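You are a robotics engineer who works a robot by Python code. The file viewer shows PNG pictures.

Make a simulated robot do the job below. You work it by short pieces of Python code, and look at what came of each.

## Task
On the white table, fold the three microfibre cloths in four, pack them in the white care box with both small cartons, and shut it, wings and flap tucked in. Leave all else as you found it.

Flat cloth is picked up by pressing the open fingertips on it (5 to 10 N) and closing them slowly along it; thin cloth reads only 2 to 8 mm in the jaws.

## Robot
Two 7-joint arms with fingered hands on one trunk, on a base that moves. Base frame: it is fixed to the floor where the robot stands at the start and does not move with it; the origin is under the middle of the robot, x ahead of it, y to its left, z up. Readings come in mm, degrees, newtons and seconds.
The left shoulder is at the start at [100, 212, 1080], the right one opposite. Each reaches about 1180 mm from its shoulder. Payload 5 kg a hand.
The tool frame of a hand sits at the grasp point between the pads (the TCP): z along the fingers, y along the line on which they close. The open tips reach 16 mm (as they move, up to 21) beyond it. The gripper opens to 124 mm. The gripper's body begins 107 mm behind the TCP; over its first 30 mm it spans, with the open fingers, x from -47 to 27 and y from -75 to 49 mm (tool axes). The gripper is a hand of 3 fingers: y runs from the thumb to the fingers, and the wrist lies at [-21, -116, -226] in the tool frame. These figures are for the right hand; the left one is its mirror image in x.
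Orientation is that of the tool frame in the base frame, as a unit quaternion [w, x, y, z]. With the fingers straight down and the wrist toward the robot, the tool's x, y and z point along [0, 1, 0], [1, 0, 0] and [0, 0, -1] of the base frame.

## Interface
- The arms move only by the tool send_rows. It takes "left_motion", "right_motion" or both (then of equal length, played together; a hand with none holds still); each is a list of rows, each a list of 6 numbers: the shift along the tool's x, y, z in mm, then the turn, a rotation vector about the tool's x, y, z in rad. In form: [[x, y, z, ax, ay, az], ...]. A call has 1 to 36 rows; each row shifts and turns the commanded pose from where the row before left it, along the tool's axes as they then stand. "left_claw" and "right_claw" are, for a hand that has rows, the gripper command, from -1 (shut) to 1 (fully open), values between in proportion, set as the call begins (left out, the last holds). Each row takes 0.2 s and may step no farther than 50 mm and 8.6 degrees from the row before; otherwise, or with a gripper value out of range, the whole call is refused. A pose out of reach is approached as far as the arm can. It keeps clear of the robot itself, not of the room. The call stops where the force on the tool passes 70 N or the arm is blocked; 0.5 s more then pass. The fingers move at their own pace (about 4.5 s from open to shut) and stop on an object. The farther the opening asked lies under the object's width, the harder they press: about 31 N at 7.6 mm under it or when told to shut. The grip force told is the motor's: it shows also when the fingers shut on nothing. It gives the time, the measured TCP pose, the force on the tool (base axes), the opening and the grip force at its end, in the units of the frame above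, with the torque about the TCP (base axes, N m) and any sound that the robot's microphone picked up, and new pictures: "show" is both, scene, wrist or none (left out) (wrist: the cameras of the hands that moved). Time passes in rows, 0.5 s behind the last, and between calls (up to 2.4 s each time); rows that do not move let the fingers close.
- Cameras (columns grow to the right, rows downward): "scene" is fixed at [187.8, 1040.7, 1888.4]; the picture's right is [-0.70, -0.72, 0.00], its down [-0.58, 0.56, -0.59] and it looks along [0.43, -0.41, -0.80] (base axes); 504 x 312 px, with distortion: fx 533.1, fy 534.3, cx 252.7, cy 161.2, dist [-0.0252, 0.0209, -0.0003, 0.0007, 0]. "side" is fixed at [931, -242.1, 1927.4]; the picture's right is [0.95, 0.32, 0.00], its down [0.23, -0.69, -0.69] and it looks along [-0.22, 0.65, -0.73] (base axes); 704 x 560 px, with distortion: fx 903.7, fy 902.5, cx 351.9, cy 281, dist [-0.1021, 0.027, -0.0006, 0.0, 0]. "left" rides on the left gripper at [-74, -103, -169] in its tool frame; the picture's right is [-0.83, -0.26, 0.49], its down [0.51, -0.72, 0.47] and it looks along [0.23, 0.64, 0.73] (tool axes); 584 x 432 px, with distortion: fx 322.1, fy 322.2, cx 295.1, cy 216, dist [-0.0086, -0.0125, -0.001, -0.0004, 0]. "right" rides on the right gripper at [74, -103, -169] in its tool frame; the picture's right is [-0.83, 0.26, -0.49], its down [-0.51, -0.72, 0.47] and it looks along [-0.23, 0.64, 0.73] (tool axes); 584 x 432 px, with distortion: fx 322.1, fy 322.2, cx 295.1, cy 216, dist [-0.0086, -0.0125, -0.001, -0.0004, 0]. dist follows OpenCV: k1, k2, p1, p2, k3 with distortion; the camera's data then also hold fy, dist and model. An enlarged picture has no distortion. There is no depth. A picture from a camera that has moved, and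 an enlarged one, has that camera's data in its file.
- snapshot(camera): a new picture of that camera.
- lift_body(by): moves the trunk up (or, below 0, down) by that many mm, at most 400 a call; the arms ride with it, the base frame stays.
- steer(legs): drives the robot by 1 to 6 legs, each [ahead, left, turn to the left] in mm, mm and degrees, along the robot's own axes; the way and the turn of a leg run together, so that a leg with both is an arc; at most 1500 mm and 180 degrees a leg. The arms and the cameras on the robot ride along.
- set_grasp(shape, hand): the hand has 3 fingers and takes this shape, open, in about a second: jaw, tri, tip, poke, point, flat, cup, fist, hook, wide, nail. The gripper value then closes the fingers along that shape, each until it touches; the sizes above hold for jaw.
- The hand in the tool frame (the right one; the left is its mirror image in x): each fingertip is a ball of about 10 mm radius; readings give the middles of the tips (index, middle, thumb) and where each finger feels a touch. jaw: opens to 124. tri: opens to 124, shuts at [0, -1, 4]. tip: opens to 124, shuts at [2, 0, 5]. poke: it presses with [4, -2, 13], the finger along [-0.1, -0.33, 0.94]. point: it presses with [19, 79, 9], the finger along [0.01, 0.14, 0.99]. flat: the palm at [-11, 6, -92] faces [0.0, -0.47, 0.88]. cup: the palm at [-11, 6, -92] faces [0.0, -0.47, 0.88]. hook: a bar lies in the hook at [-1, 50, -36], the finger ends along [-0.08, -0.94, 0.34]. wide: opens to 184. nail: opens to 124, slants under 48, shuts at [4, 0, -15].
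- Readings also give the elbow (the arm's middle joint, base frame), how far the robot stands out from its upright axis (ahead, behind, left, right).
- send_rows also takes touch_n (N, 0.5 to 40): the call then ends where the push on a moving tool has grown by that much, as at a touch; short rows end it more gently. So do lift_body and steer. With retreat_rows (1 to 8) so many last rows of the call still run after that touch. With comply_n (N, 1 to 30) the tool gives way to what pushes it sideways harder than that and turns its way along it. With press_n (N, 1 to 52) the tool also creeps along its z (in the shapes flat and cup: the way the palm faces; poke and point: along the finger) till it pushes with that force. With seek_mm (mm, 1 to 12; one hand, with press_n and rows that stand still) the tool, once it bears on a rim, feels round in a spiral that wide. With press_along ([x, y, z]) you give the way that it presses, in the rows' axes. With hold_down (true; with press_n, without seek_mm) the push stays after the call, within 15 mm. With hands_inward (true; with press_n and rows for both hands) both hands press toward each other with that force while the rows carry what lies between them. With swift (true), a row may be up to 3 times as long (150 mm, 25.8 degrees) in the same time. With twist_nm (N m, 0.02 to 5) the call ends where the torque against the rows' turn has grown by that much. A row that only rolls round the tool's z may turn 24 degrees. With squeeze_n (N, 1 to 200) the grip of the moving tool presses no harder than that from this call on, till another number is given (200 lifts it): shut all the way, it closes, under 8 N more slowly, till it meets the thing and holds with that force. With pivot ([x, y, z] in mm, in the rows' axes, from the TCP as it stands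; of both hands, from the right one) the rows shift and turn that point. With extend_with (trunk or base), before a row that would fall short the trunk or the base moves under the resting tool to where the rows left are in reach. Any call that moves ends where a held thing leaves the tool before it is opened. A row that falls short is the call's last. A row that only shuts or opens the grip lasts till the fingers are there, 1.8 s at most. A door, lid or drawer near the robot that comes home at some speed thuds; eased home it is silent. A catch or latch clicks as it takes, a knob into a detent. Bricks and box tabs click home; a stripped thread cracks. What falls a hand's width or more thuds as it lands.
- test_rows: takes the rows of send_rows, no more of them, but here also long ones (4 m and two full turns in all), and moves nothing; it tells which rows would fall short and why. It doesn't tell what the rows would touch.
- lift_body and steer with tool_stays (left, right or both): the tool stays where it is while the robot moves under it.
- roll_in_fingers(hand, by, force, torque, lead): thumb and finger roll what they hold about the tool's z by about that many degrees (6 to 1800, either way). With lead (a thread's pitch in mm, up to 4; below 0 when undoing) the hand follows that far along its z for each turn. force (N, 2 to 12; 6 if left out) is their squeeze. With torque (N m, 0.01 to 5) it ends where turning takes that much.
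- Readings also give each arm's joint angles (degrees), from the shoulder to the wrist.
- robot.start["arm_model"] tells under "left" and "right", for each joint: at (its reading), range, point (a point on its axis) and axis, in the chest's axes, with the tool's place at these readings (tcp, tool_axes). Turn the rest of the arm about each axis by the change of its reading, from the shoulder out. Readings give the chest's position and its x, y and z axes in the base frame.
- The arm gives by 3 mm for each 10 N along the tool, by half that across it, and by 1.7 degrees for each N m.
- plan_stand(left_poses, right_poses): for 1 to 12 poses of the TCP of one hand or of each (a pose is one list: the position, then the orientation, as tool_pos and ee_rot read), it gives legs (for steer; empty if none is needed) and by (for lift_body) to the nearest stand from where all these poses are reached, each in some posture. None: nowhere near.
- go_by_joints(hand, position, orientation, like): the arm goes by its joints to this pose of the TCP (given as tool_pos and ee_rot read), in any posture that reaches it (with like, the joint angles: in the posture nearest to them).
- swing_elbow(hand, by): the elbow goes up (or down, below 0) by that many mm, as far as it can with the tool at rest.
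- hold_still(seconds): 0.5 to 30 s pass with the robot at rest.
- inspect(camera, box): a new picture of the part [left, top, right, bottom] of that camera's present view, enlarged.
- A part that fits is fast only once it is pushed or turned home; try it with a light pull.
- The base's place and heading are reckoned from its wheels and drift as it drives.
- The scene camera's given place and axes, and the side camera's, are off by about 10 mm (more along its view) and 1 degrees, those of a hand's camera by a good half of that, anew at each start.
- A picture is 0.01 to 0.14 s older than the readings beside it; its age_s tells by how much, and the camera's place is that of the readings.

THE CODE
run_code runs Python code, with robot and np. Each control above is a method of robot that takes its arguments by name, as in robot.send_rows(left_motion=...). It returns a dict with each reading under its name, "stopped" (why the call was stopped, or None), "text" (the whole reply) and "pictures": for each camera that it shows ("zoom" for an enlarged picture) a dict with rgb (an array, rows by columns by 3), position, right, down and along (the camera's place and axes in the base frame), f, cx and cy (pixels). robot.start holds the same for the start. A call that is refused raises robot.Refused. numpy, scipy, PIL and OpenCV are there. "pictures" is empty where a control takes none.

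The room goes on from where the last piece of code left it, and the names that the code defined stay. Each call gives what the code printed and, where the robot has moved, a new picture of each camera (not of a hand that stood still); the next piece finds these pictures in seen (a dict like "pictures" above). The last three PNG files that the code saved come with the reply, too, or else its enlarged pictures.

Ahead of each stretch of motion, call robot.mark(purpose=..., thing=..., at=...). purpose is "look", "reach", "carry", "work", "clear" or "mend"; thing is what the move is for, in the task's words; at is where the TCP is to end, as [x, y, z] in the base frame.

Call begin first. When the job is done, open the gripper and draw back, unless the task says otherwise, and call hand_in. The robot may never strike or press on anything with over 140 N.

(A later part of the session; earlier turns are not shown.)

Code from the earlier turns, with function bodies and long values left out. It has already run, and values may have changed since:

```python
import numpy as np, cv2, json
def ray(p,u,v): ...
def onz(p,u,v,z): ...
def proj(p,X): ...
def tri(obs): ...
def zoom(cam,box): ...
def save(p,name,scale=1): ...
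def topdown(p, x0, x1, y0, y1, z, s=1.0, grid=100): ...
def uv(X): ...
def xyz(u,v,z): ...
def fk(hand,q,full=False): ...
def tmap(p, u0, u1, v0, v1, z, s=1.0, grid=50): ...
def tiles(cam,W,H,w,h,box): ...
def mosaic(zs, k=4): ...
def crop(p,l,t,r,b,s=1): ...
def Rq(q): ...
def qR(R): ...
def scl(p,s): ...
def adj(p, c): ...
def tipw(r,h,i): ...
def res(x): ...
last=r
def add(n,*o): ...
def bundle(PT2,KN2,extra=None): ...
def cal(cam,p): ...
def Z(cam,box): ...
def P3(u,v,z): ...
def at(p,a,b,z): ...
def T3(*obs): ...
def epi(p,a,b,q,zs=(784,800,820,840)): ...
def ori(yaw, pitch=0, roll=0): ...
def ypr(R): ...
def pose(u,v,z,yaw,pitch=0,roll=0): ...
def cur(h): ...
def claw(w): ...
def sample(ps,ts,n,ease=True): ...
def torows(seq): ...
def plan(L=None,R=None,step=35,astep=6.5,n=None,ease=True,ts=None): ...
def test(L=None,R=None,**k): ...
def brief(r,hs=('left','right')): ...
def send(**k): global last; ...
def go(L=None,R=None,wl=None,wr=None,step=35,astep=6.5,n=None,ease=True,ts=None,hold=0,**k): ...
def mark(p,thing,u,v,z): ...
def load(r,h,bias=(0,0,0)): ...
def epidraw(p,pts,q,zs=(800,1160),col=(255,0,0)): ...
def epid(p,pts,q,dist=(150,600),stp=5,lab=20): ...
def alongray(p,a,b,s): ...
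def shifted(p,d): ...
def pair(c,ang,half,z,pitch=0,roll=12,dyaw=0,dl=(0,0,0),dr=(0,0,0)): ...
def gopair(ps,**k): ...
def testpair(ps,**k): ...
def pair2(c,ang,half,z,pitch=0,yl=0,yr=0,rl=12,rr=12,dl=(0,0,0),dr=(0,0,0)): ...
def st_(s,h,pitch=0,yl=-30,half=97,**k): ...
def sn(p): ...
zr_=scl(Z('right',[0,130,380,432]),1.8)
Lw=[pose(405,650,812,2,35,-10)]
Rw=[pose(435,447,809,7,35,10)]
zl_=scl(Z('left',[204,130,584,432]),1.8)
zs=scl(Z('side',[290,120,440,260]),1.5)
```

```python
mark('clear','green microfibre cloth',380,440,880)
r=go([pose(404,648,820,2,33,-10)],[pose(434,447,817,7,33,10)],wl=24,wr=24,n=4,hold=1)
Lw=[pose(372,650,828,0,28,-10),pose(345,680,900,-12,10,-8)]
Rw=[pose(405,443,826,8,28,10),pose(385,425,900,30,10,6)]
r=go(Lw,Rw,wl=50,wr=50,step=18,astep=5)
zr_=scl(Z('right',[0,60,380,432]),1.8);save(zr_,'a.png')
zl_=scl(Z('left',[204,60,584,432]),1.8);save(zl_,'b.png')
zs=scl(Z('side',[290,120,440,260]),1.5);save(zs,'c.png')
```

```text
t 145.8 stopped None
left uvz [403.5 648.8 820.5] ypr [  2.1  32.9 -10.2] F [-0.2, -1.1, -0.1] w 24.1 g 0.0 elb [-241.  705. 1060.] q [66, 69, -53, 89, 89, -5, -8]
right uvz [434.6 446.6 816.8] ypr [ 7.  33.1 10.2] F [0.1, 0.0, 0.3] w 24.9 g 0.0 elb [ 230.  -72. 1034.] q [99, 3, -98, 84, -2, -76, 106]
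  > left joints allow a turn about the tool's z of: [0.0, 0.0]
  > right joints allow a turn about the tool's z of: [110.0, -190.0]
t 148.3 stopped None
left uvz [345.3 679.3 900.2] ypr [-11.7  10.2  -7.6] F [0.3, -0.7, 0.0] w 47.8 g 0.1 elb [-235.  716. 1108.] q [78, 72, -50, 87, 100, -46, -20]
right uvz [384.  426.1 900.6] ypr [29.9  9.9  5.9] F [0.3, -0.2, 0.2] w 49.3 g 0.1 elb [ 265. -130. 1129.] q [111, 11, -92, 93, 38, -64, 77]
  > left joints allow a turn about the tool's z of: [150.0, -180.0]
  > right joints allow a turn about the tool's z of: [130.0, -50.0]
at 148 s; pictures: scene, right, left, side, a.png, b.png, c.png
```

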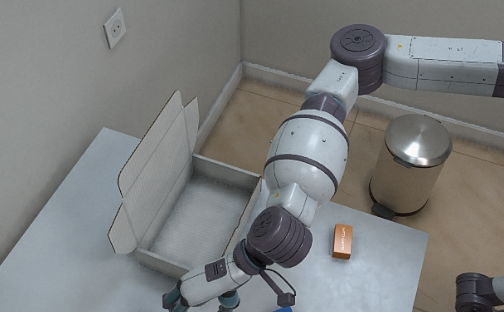

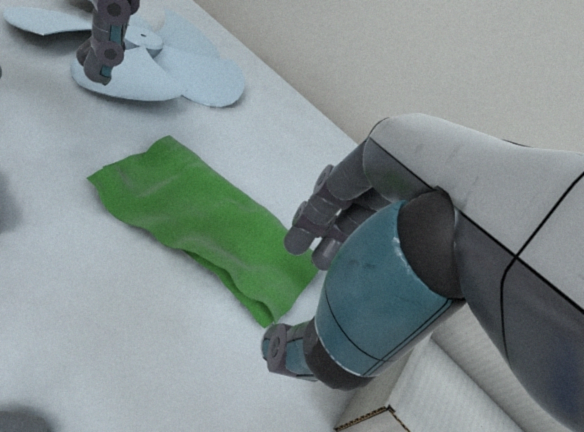

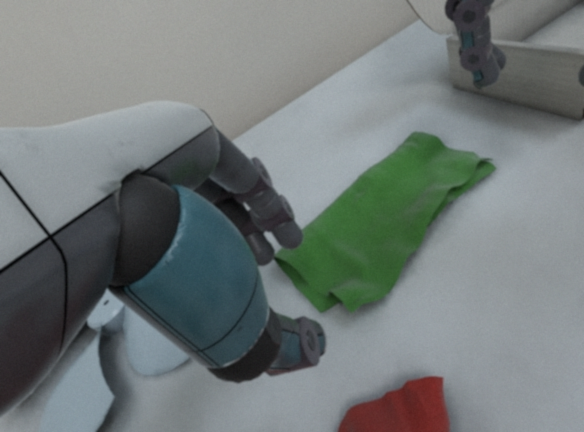

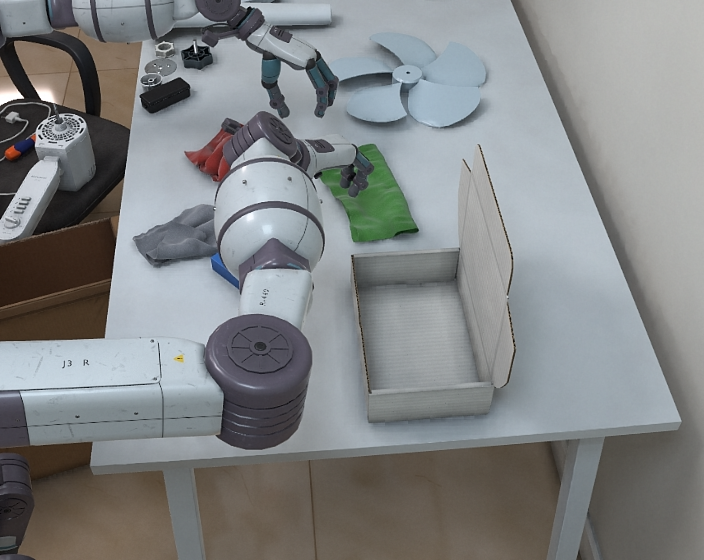

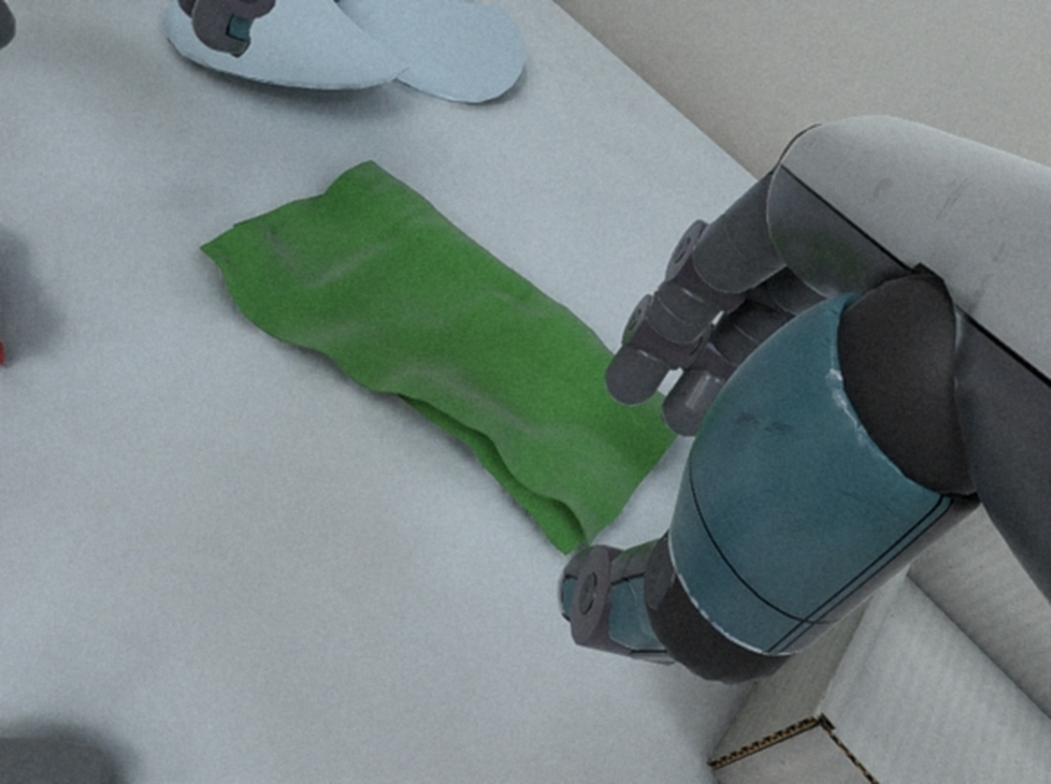

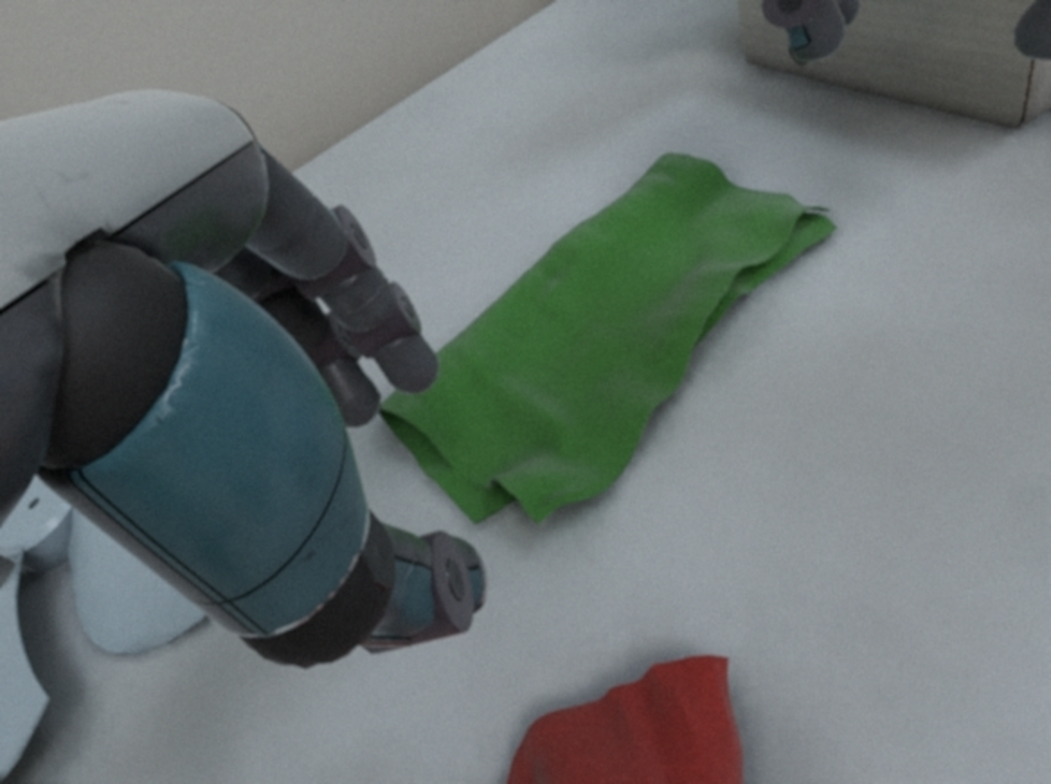

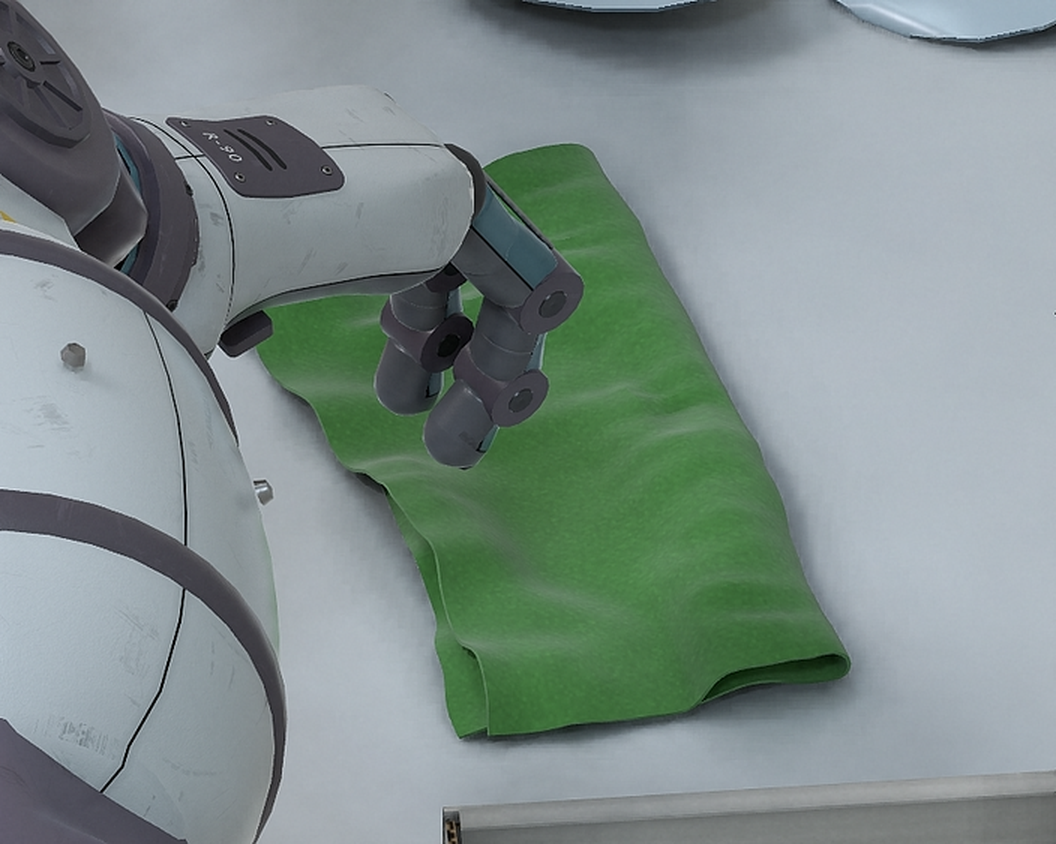

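```python
zl4=Z('left',[255,115,515,325]);zr4=Z('right',[70,120,340,340])
save(np.hstack([tmap(zl4,340,570,400,720,789,3,20),tmap(zs,340,570,400,720,790,3,20)]),'a.png')
print('G4',T3((zl_,537,522),(zr_,201,248)),'G3',T3((zl_,476,522),(zr_,235,226)),'creaseL',T3((zl_,381,410),(zs,585,150)),'G2',T3((zl_,835,228),(zs,460,737)),'G1',T3((zl_,828,209),(zs,490,735)))
```

```text
G4 (array([375.3, 655. , 788.2]), [0.3, 0.3]) G3 (array([405.4, 680. , 771.6]), [0.0, 0.0]) creaseL (array([490. , 693.2, 792.3]), [0.3, 0.3]) G2 (array([425.8, 436.9, 777. ]), [0.6, 0.6]) G1 (array([434.5, 431.9, 782.1]), [0.8, 0.8])
at 148 s; pictures: a.png
```

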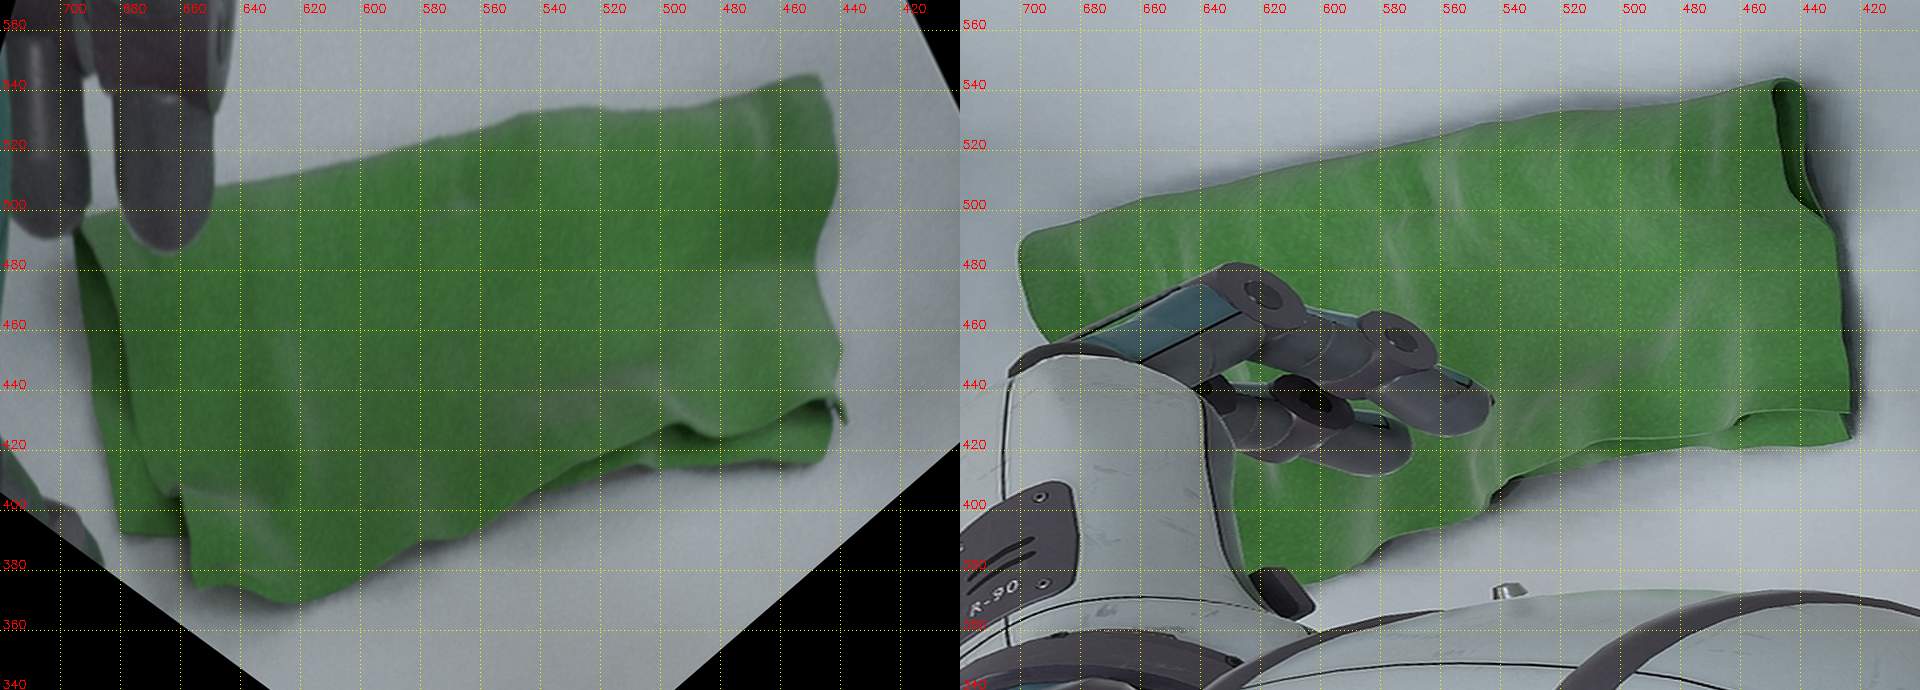

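```python
mark('reach','green microfibre cloth',462,557,799)
Lw=[pose(435,590,880,-55,3,-2),pose(462,557,835,-80,0,0),pose(462,557,808,-80,0,0)]
Rw=[pose(345,365,940,36,5,3),pose(325,335,958,40,0,0),pose(322,330,960,40,0,0)]
t=test(Lw,Rw,step=22)
r=go(Lw,Rw,wl=66,step=22)
bL=np.array(last['left_ft_torque']);print(bL)
r=send(left_motion=[[0.]*6]*7,press_n=8)
print(load(r,'left',bL),r['left_fingertips'],[uv(tipw(last,'left',i)) for i in range(3)])
zs=scl(Z('side',[290,120,440,260]),1.5);save(zs,'c.png')
zr_=scl(Z('right',[60,60,330,280]),1.8);save(zr_,'a.png')
```

```text
16 rows: every row is in reach
left fingertips at the last pose, as now bent (base frame): [[551.0, 957.0, 803.0], [572.0, 971.0, 803.0], [520.0, 1020.0, 804.0]]
right fingertips at the last pose, as now bent (base frame): [[512.0, 761.0, 954.0], [535.0, 751.0, 954.0], [490.0, 695.0, 956.0]]
t 151.9 stopped None
left uvz [461.2 556.3 807.8] ypr [-80.    0.2  -0.5] F [0.0, -0.6, 0.1] w 62.9 g 0.1 elb [  33.  576. 1061.] q [96, 36, -58, 43, 101, -88, -90]
right uvz [322.  329.6 959.4] ypr [40.1 -0.1 -0.1] F [0.1, -0.6, 0.2] w 49.3 g 0.0 elb [ 271. -203. 1193.] q [118, 20, -91, 106, 56, -71, 64]
  > left joints allow a turn about the tool's z of: [20.0, -250.0]
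  > right joints allow a turn about the tool's z of: [150.0, -210.0]
[0.1 0.  0. ]
t 153.6 stopped None
left uvz [461.6 556.2 793.2] ypr [-80.   -0.2  -0.4] F [-0.7, -1.0, 7.8] w 62.9 g 0.1 elb [  36.  571. 1056.] q [96, 35, -57, 42, 101, -88, -91]
  > left_mean force: [-0.27, -0.47, 2.14]
  > right_mean force: [0.14, -0.49, 0.1]
  > left joints allow a turn about the tool's z of: [20.0, -250.0]
[  8.4 -30.7] [[-9.0, 42.4, 5.0], [16.5, 42.3, 4.4], [-0.4, -44.3, 3.8]] [array([460. , 512.9, 788.1]), array([485.1, 517.4, 788.5]), array([453.4, 599.8, 789.6])]
at 154 s; pictures: scene, right, left, side, c.png, a.png
```

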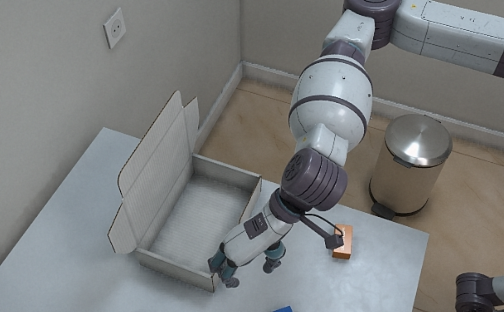

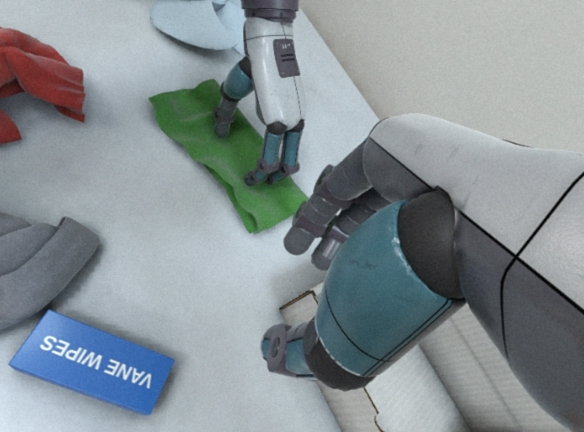

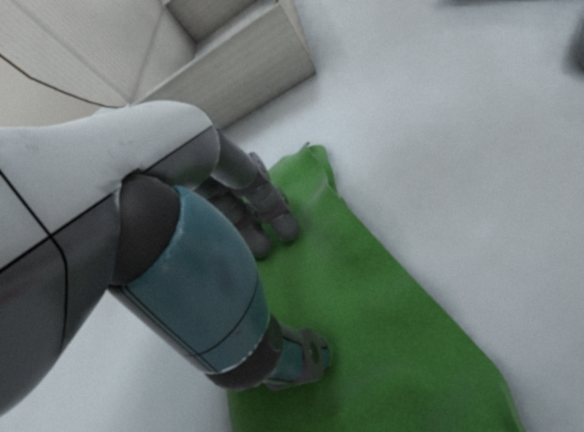

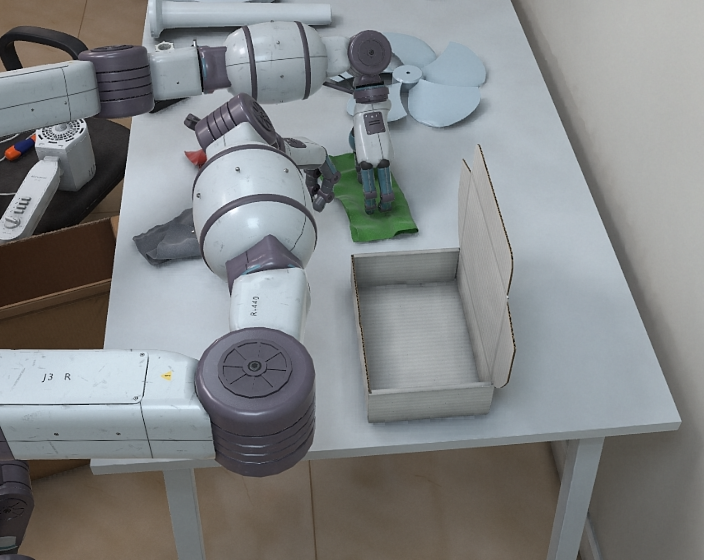

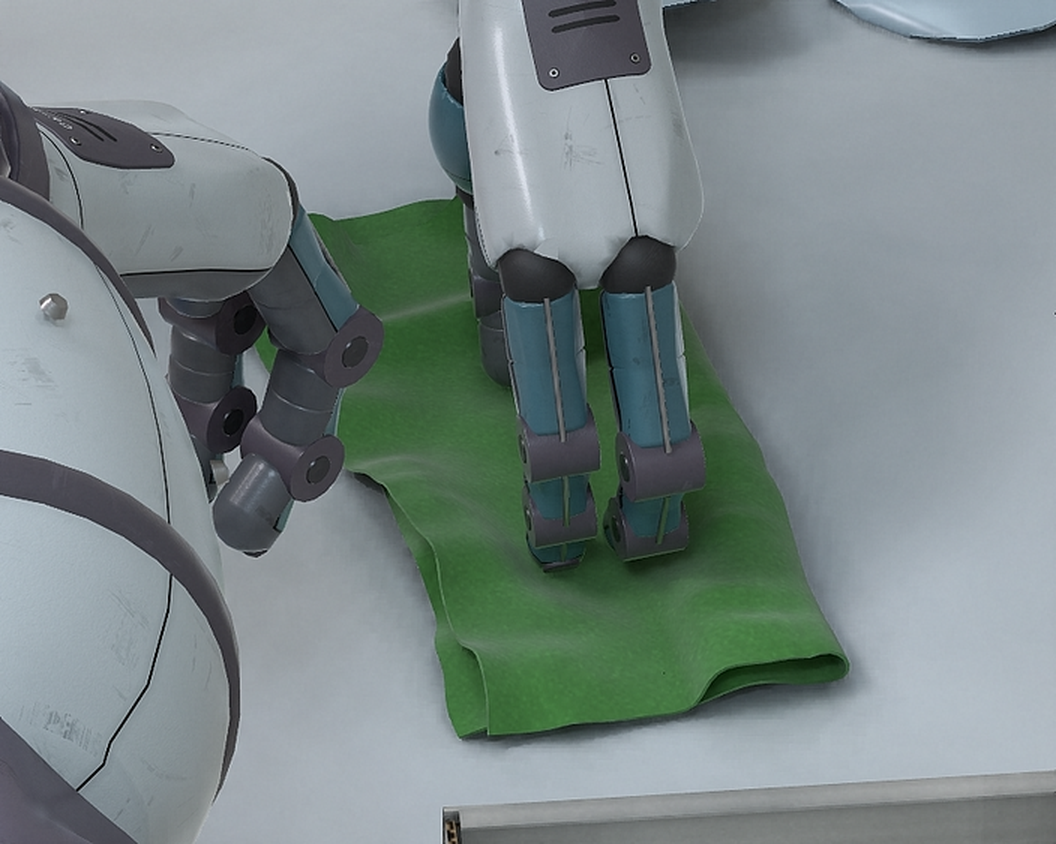

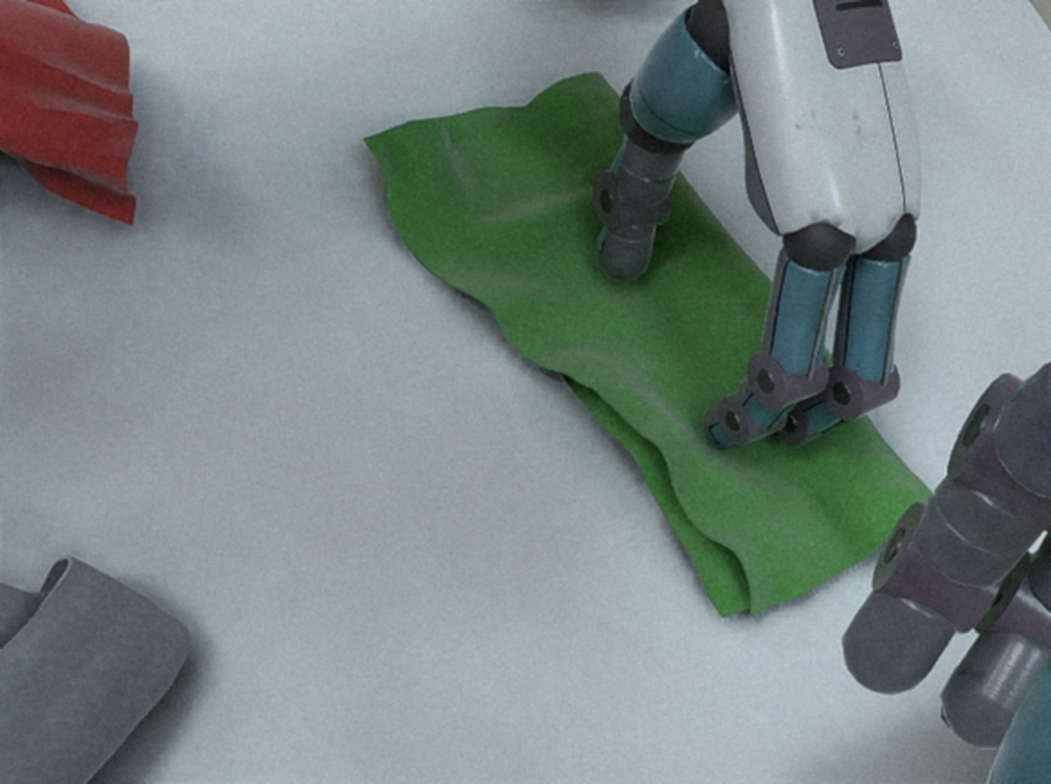

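```python
mark('work','green microfibre cloth',462,557,793)
p=uv(cur('left')[0])
r=go(L=[pose(p[0],p[1],p[2]-0.3,-80,-1.2,-0.4)],n=2,hold=2,press_n=10)
print(load(r,'left',bL))
r=send(left_motion=[[0.]*6]*14,press_n=10,left_claw=-1)
print(load(r,'left',bL),r['left_fingertips'])
zs=scl(Z('side',[290,120,440,260]),1.5);save(zs,'c.png')
zr_=scl(Z('right',[130,70,330,250]),1.8);save(zr_,'a.png')
zl_=scl(Z('left',[204,130,584,432]),1.8);save(zl_,'b.png')
```

```text
t 154.6 stopped None
left uvz [461.3 555.4 792.8] ypr [-80.   -0.6   0.1] F [-0.1, 0.1, 10.4] w 65.8 g 0.0 elb [  33.  573. 1055.] q [96, 36, -57, 43, 100, -87, -90]
  > left_mean force: [-0.48, -0.27, 9.56]
  > right_mean force: [0.1, -0.27, 0.17]
  > left joints allow a turn about the tool's z of: [20.0, -250.0]
[15.7 16.5]
t 160.2 stopped None
left uvz [461.8 556.1 793.1] ypr [-80.   -1.   -0.1] F [-0.3, -0.3, 9.6] w 0.0 g 30.9 elb [  35.  572. 1055.] q [96, 36, -57, 43, 100, -87, -90]
  > left_mean force: [-0.01, 0.62, 9.84]
  > right_mean force: [0.23, -0.22, 0.17]
  > left joints allow a turn about the tool's z of: [20.0, -250.0]
[ 2.1 -7.9] [[-8.3, 3.8, 5.3], [15.2, 3.1, 3.2], [0.0, -15.2, 3.5]]
at 160 s; pictures: scene, left, side, c.png, a.png, b.png
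```

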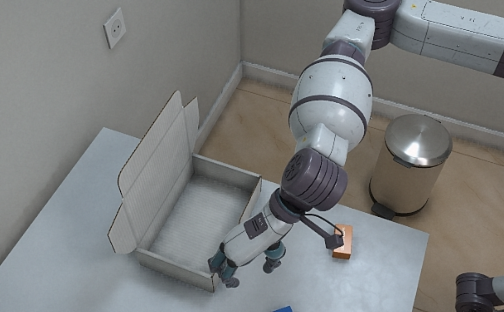

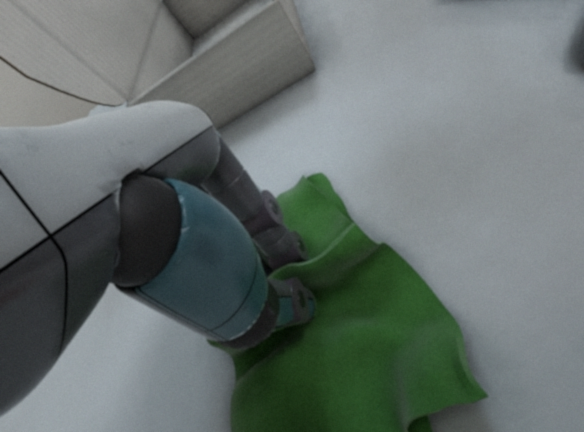

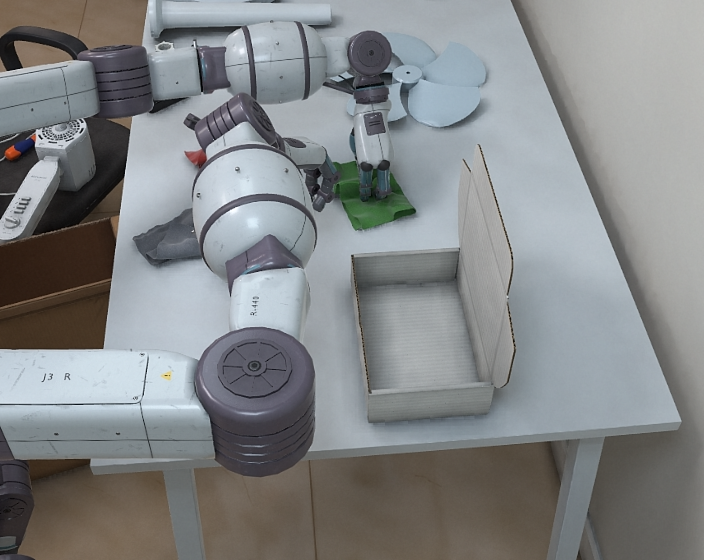

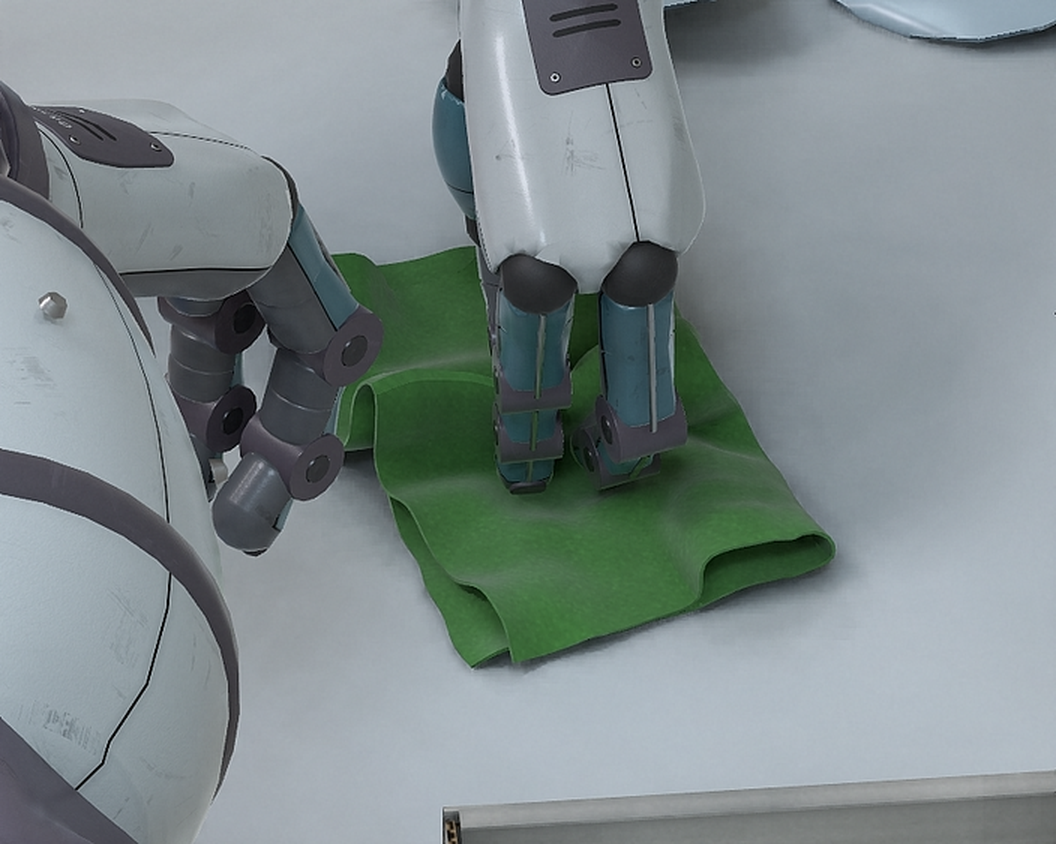

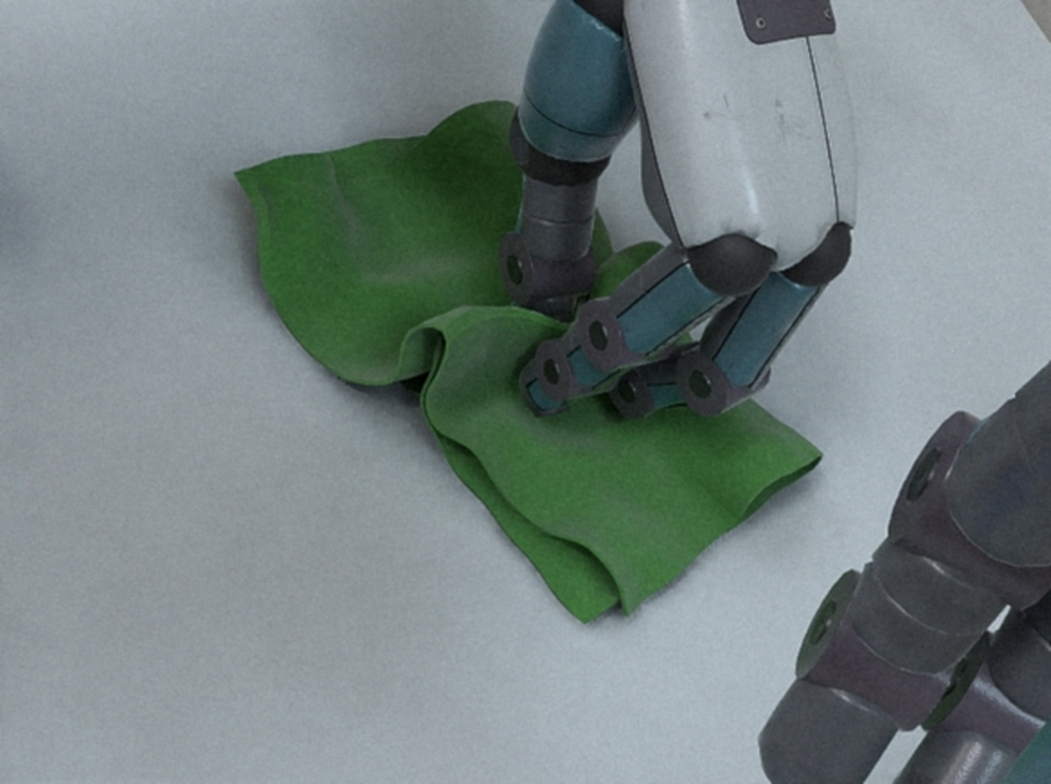

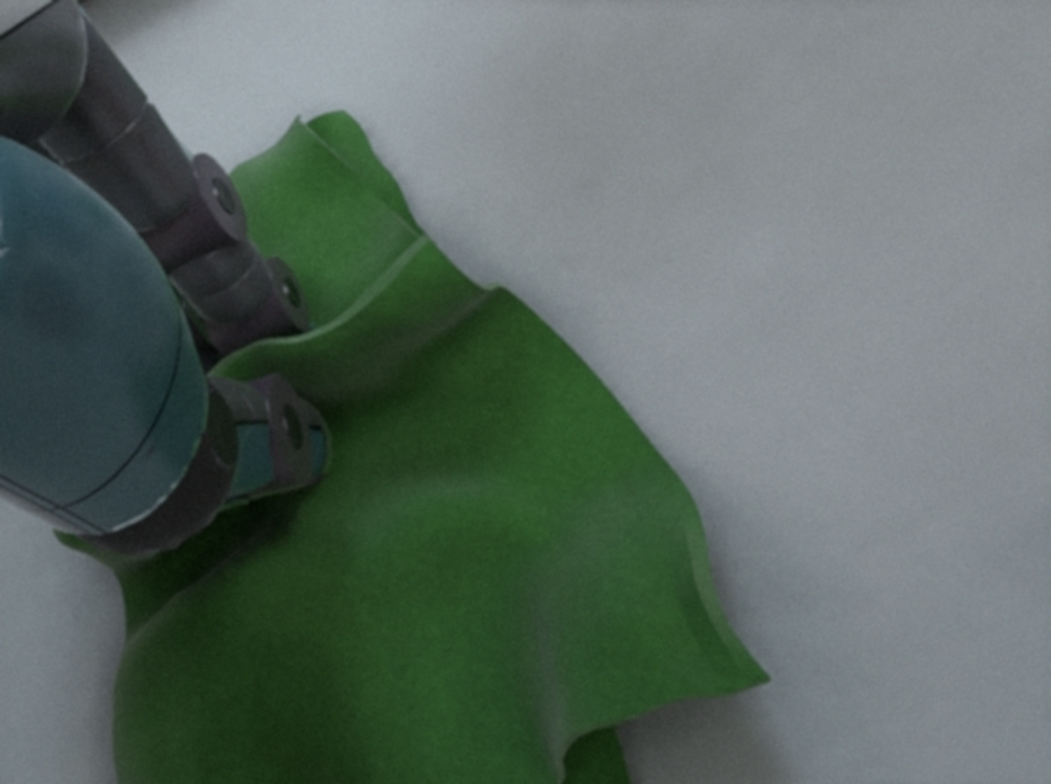

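```python
mark('work','green microfibre cloth',450,545,925)
r=go(L=[pose(460,555,860,-80,0,0),pose(445,535,935,-82,0,0)],step=16,hold=1)
print(r['left_fingertips'])
zs=scl(Z('side',[290,100,440,260]),1.5);save(zs,'c.png')
zr_=scl(Z('right',[60,0,340,260]),1.8);save(zr_,'a.png')
zl_=scl(Z('left',[204,130,584,432]),1.8);save(zl_,'b.png')
```

```text
t 163.1 stopped None
left uvz [444.7 535.9 930.1] ypr [-82.1   0.2  -0.3] F [0.0, -0.4, 0.0] w 0.0 g 31.2 elb [  15.  606. 1096.] q [100, 41, -54, 56, 102, -94, -80]
  > left joints allow a turn about the tool's z of: [80.0, -250.0]
[[-8.3, 3.8, 5.3], [15.6, 2.0, 3.9], [0.0, -15.2, 3.5]]
at 163 s; pictures: scene, left, side, c.png, a.png, b.png
```

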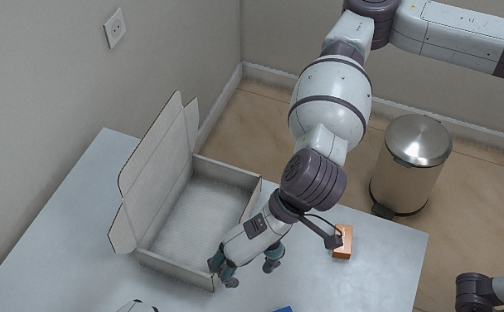

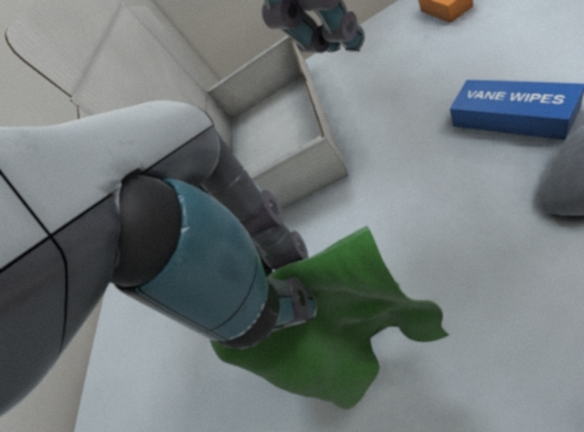

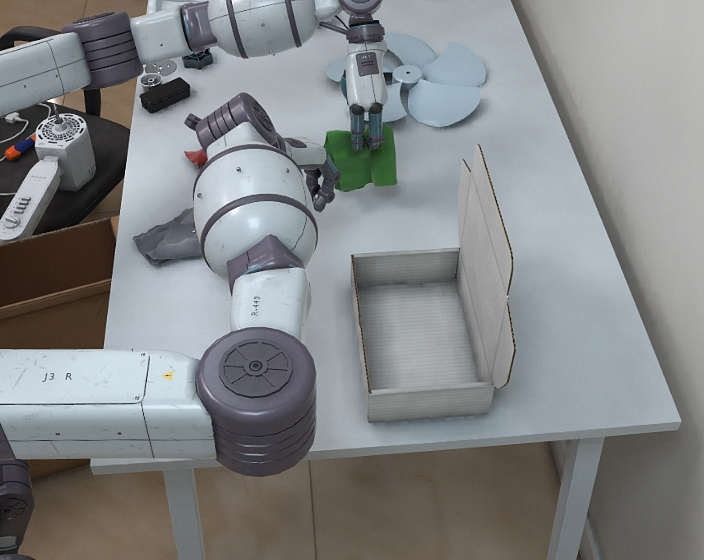

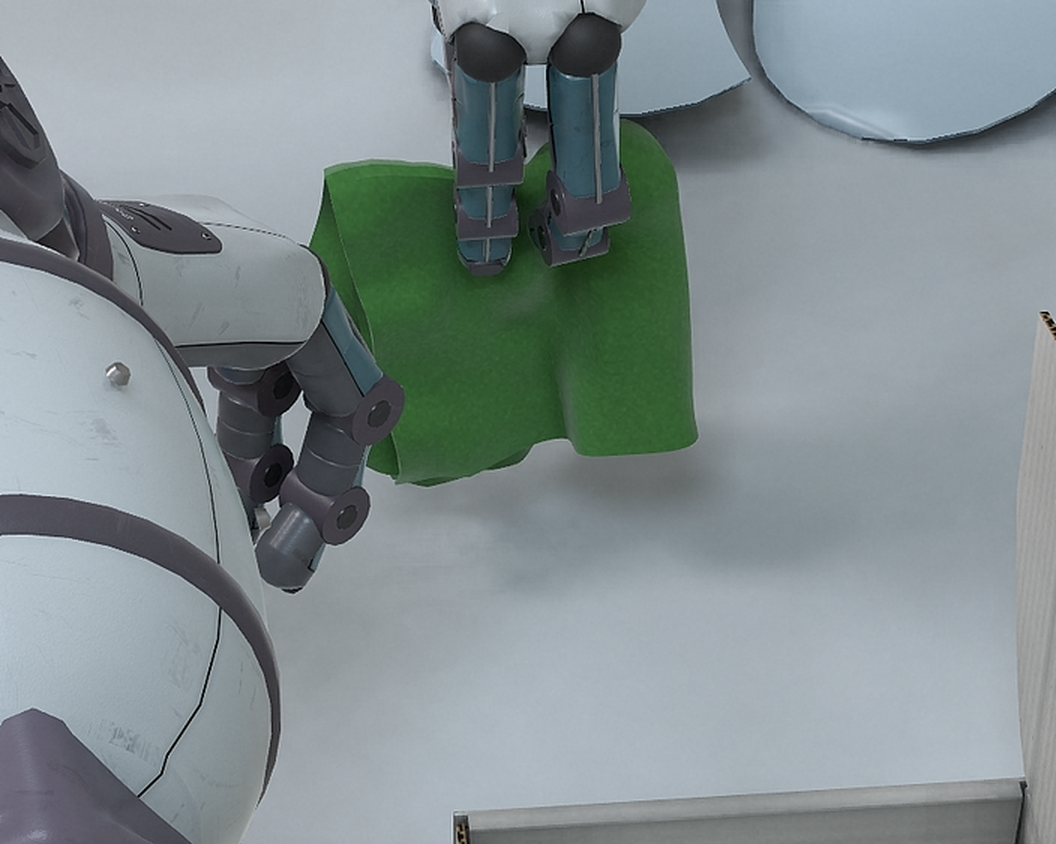

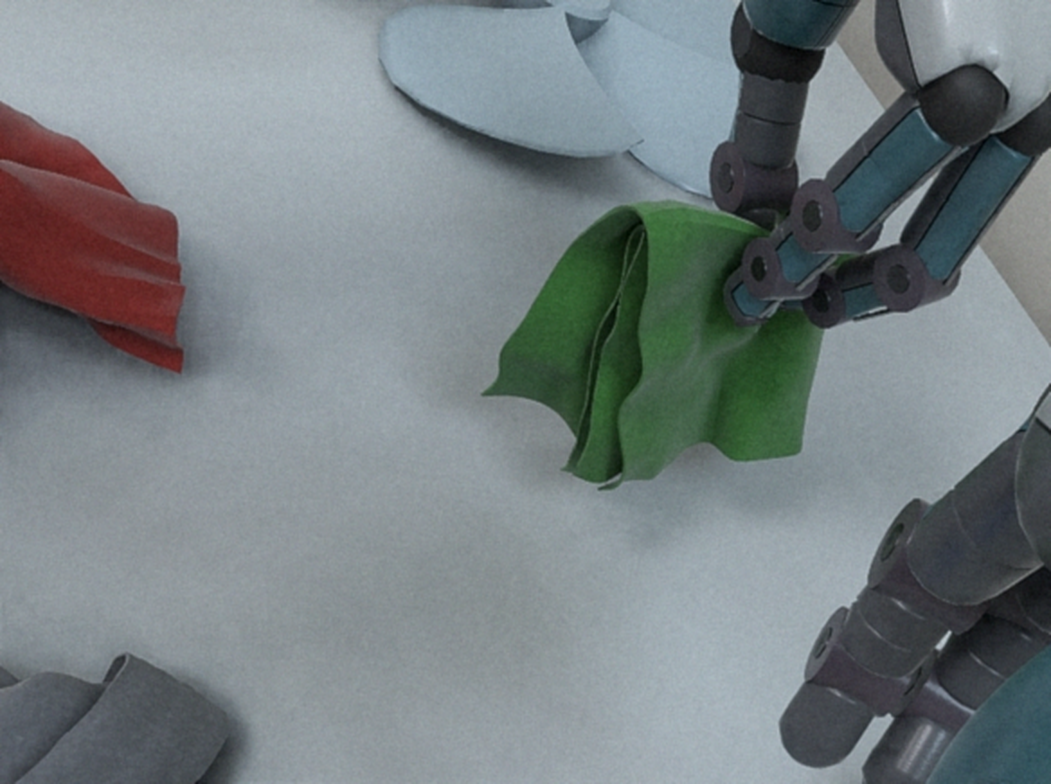

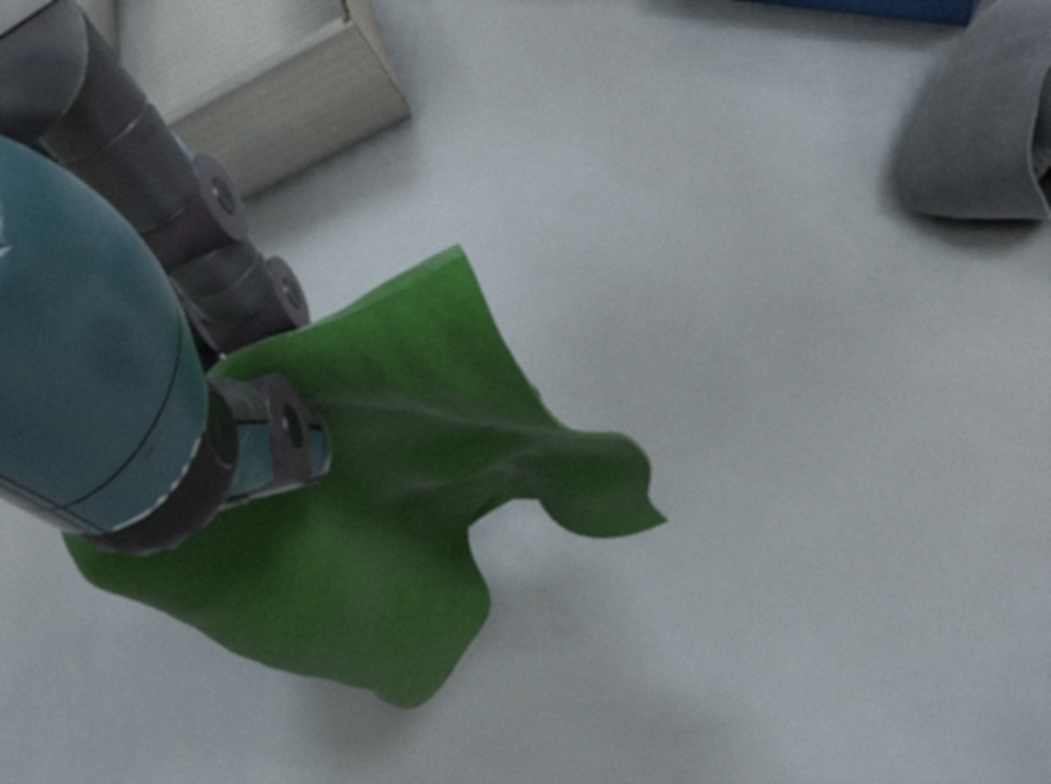

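```python
mark('carry','green microfibre cloth',325,150,802)
Lw=[pose(345,440,938,-88,0,0),pose(325,330,925,-90,-3,0),pose(325,285,895,-90,-6,0)]
Rw=[pose(275,170,990,40,0,0),pose(225,10,1000,45,0,0),pose(210,-40,1000,50,0,0)]
t=test(Lw,Rw,step=30)
r=go(Lw,Rw,step=30)
zr_=scl(Z('right',[30,30,330,280]),1.8);save(zr_,'a.png')
zs=scl(Z('side',[220,170,380,330]),1.5);save(zs,'c.png')
```

```text
17 rows: every row is in reach
left fingertips at the last pose, as now bent (base frame): [[519.0, 680.0, 889.0], [541.0, 692.0, 890.0], [519.0, 701.0, 892.0]]
right fingertips at the last pose, as now bent (base frame): [[553.0, 378.0, 994.0], [578.0, 372.0, 994.0], [543.0, 309.0, 996.0]]
t 167.1 stopped None
left uvz [324.7 285.  893.8] ypr [-90.   -5.8  -0.1] F [-0.5, 0.1, 0.3] w 0.0 g 31.7 elb [ -19.  613. 1045.] q [92, 43, -60, 99, 96, -83, -51]
right uvz [210.1 -40.3 999.2] ypr [50.   0.5  0.1] F [0.6, -0.4, 0.1] w 49.3 g 0.0 elb [  45. -574. 1207.] q [120, 74, -87, 143, 72, -60, 36]
  > left joints allow a turn about the tool's z of: [140.0, -200.0]
  > right joints allow a turn about the tool's z of: [0.0, -220.0]
at 168 s; pictures: scene, right, left, side, a.png, c.png
```

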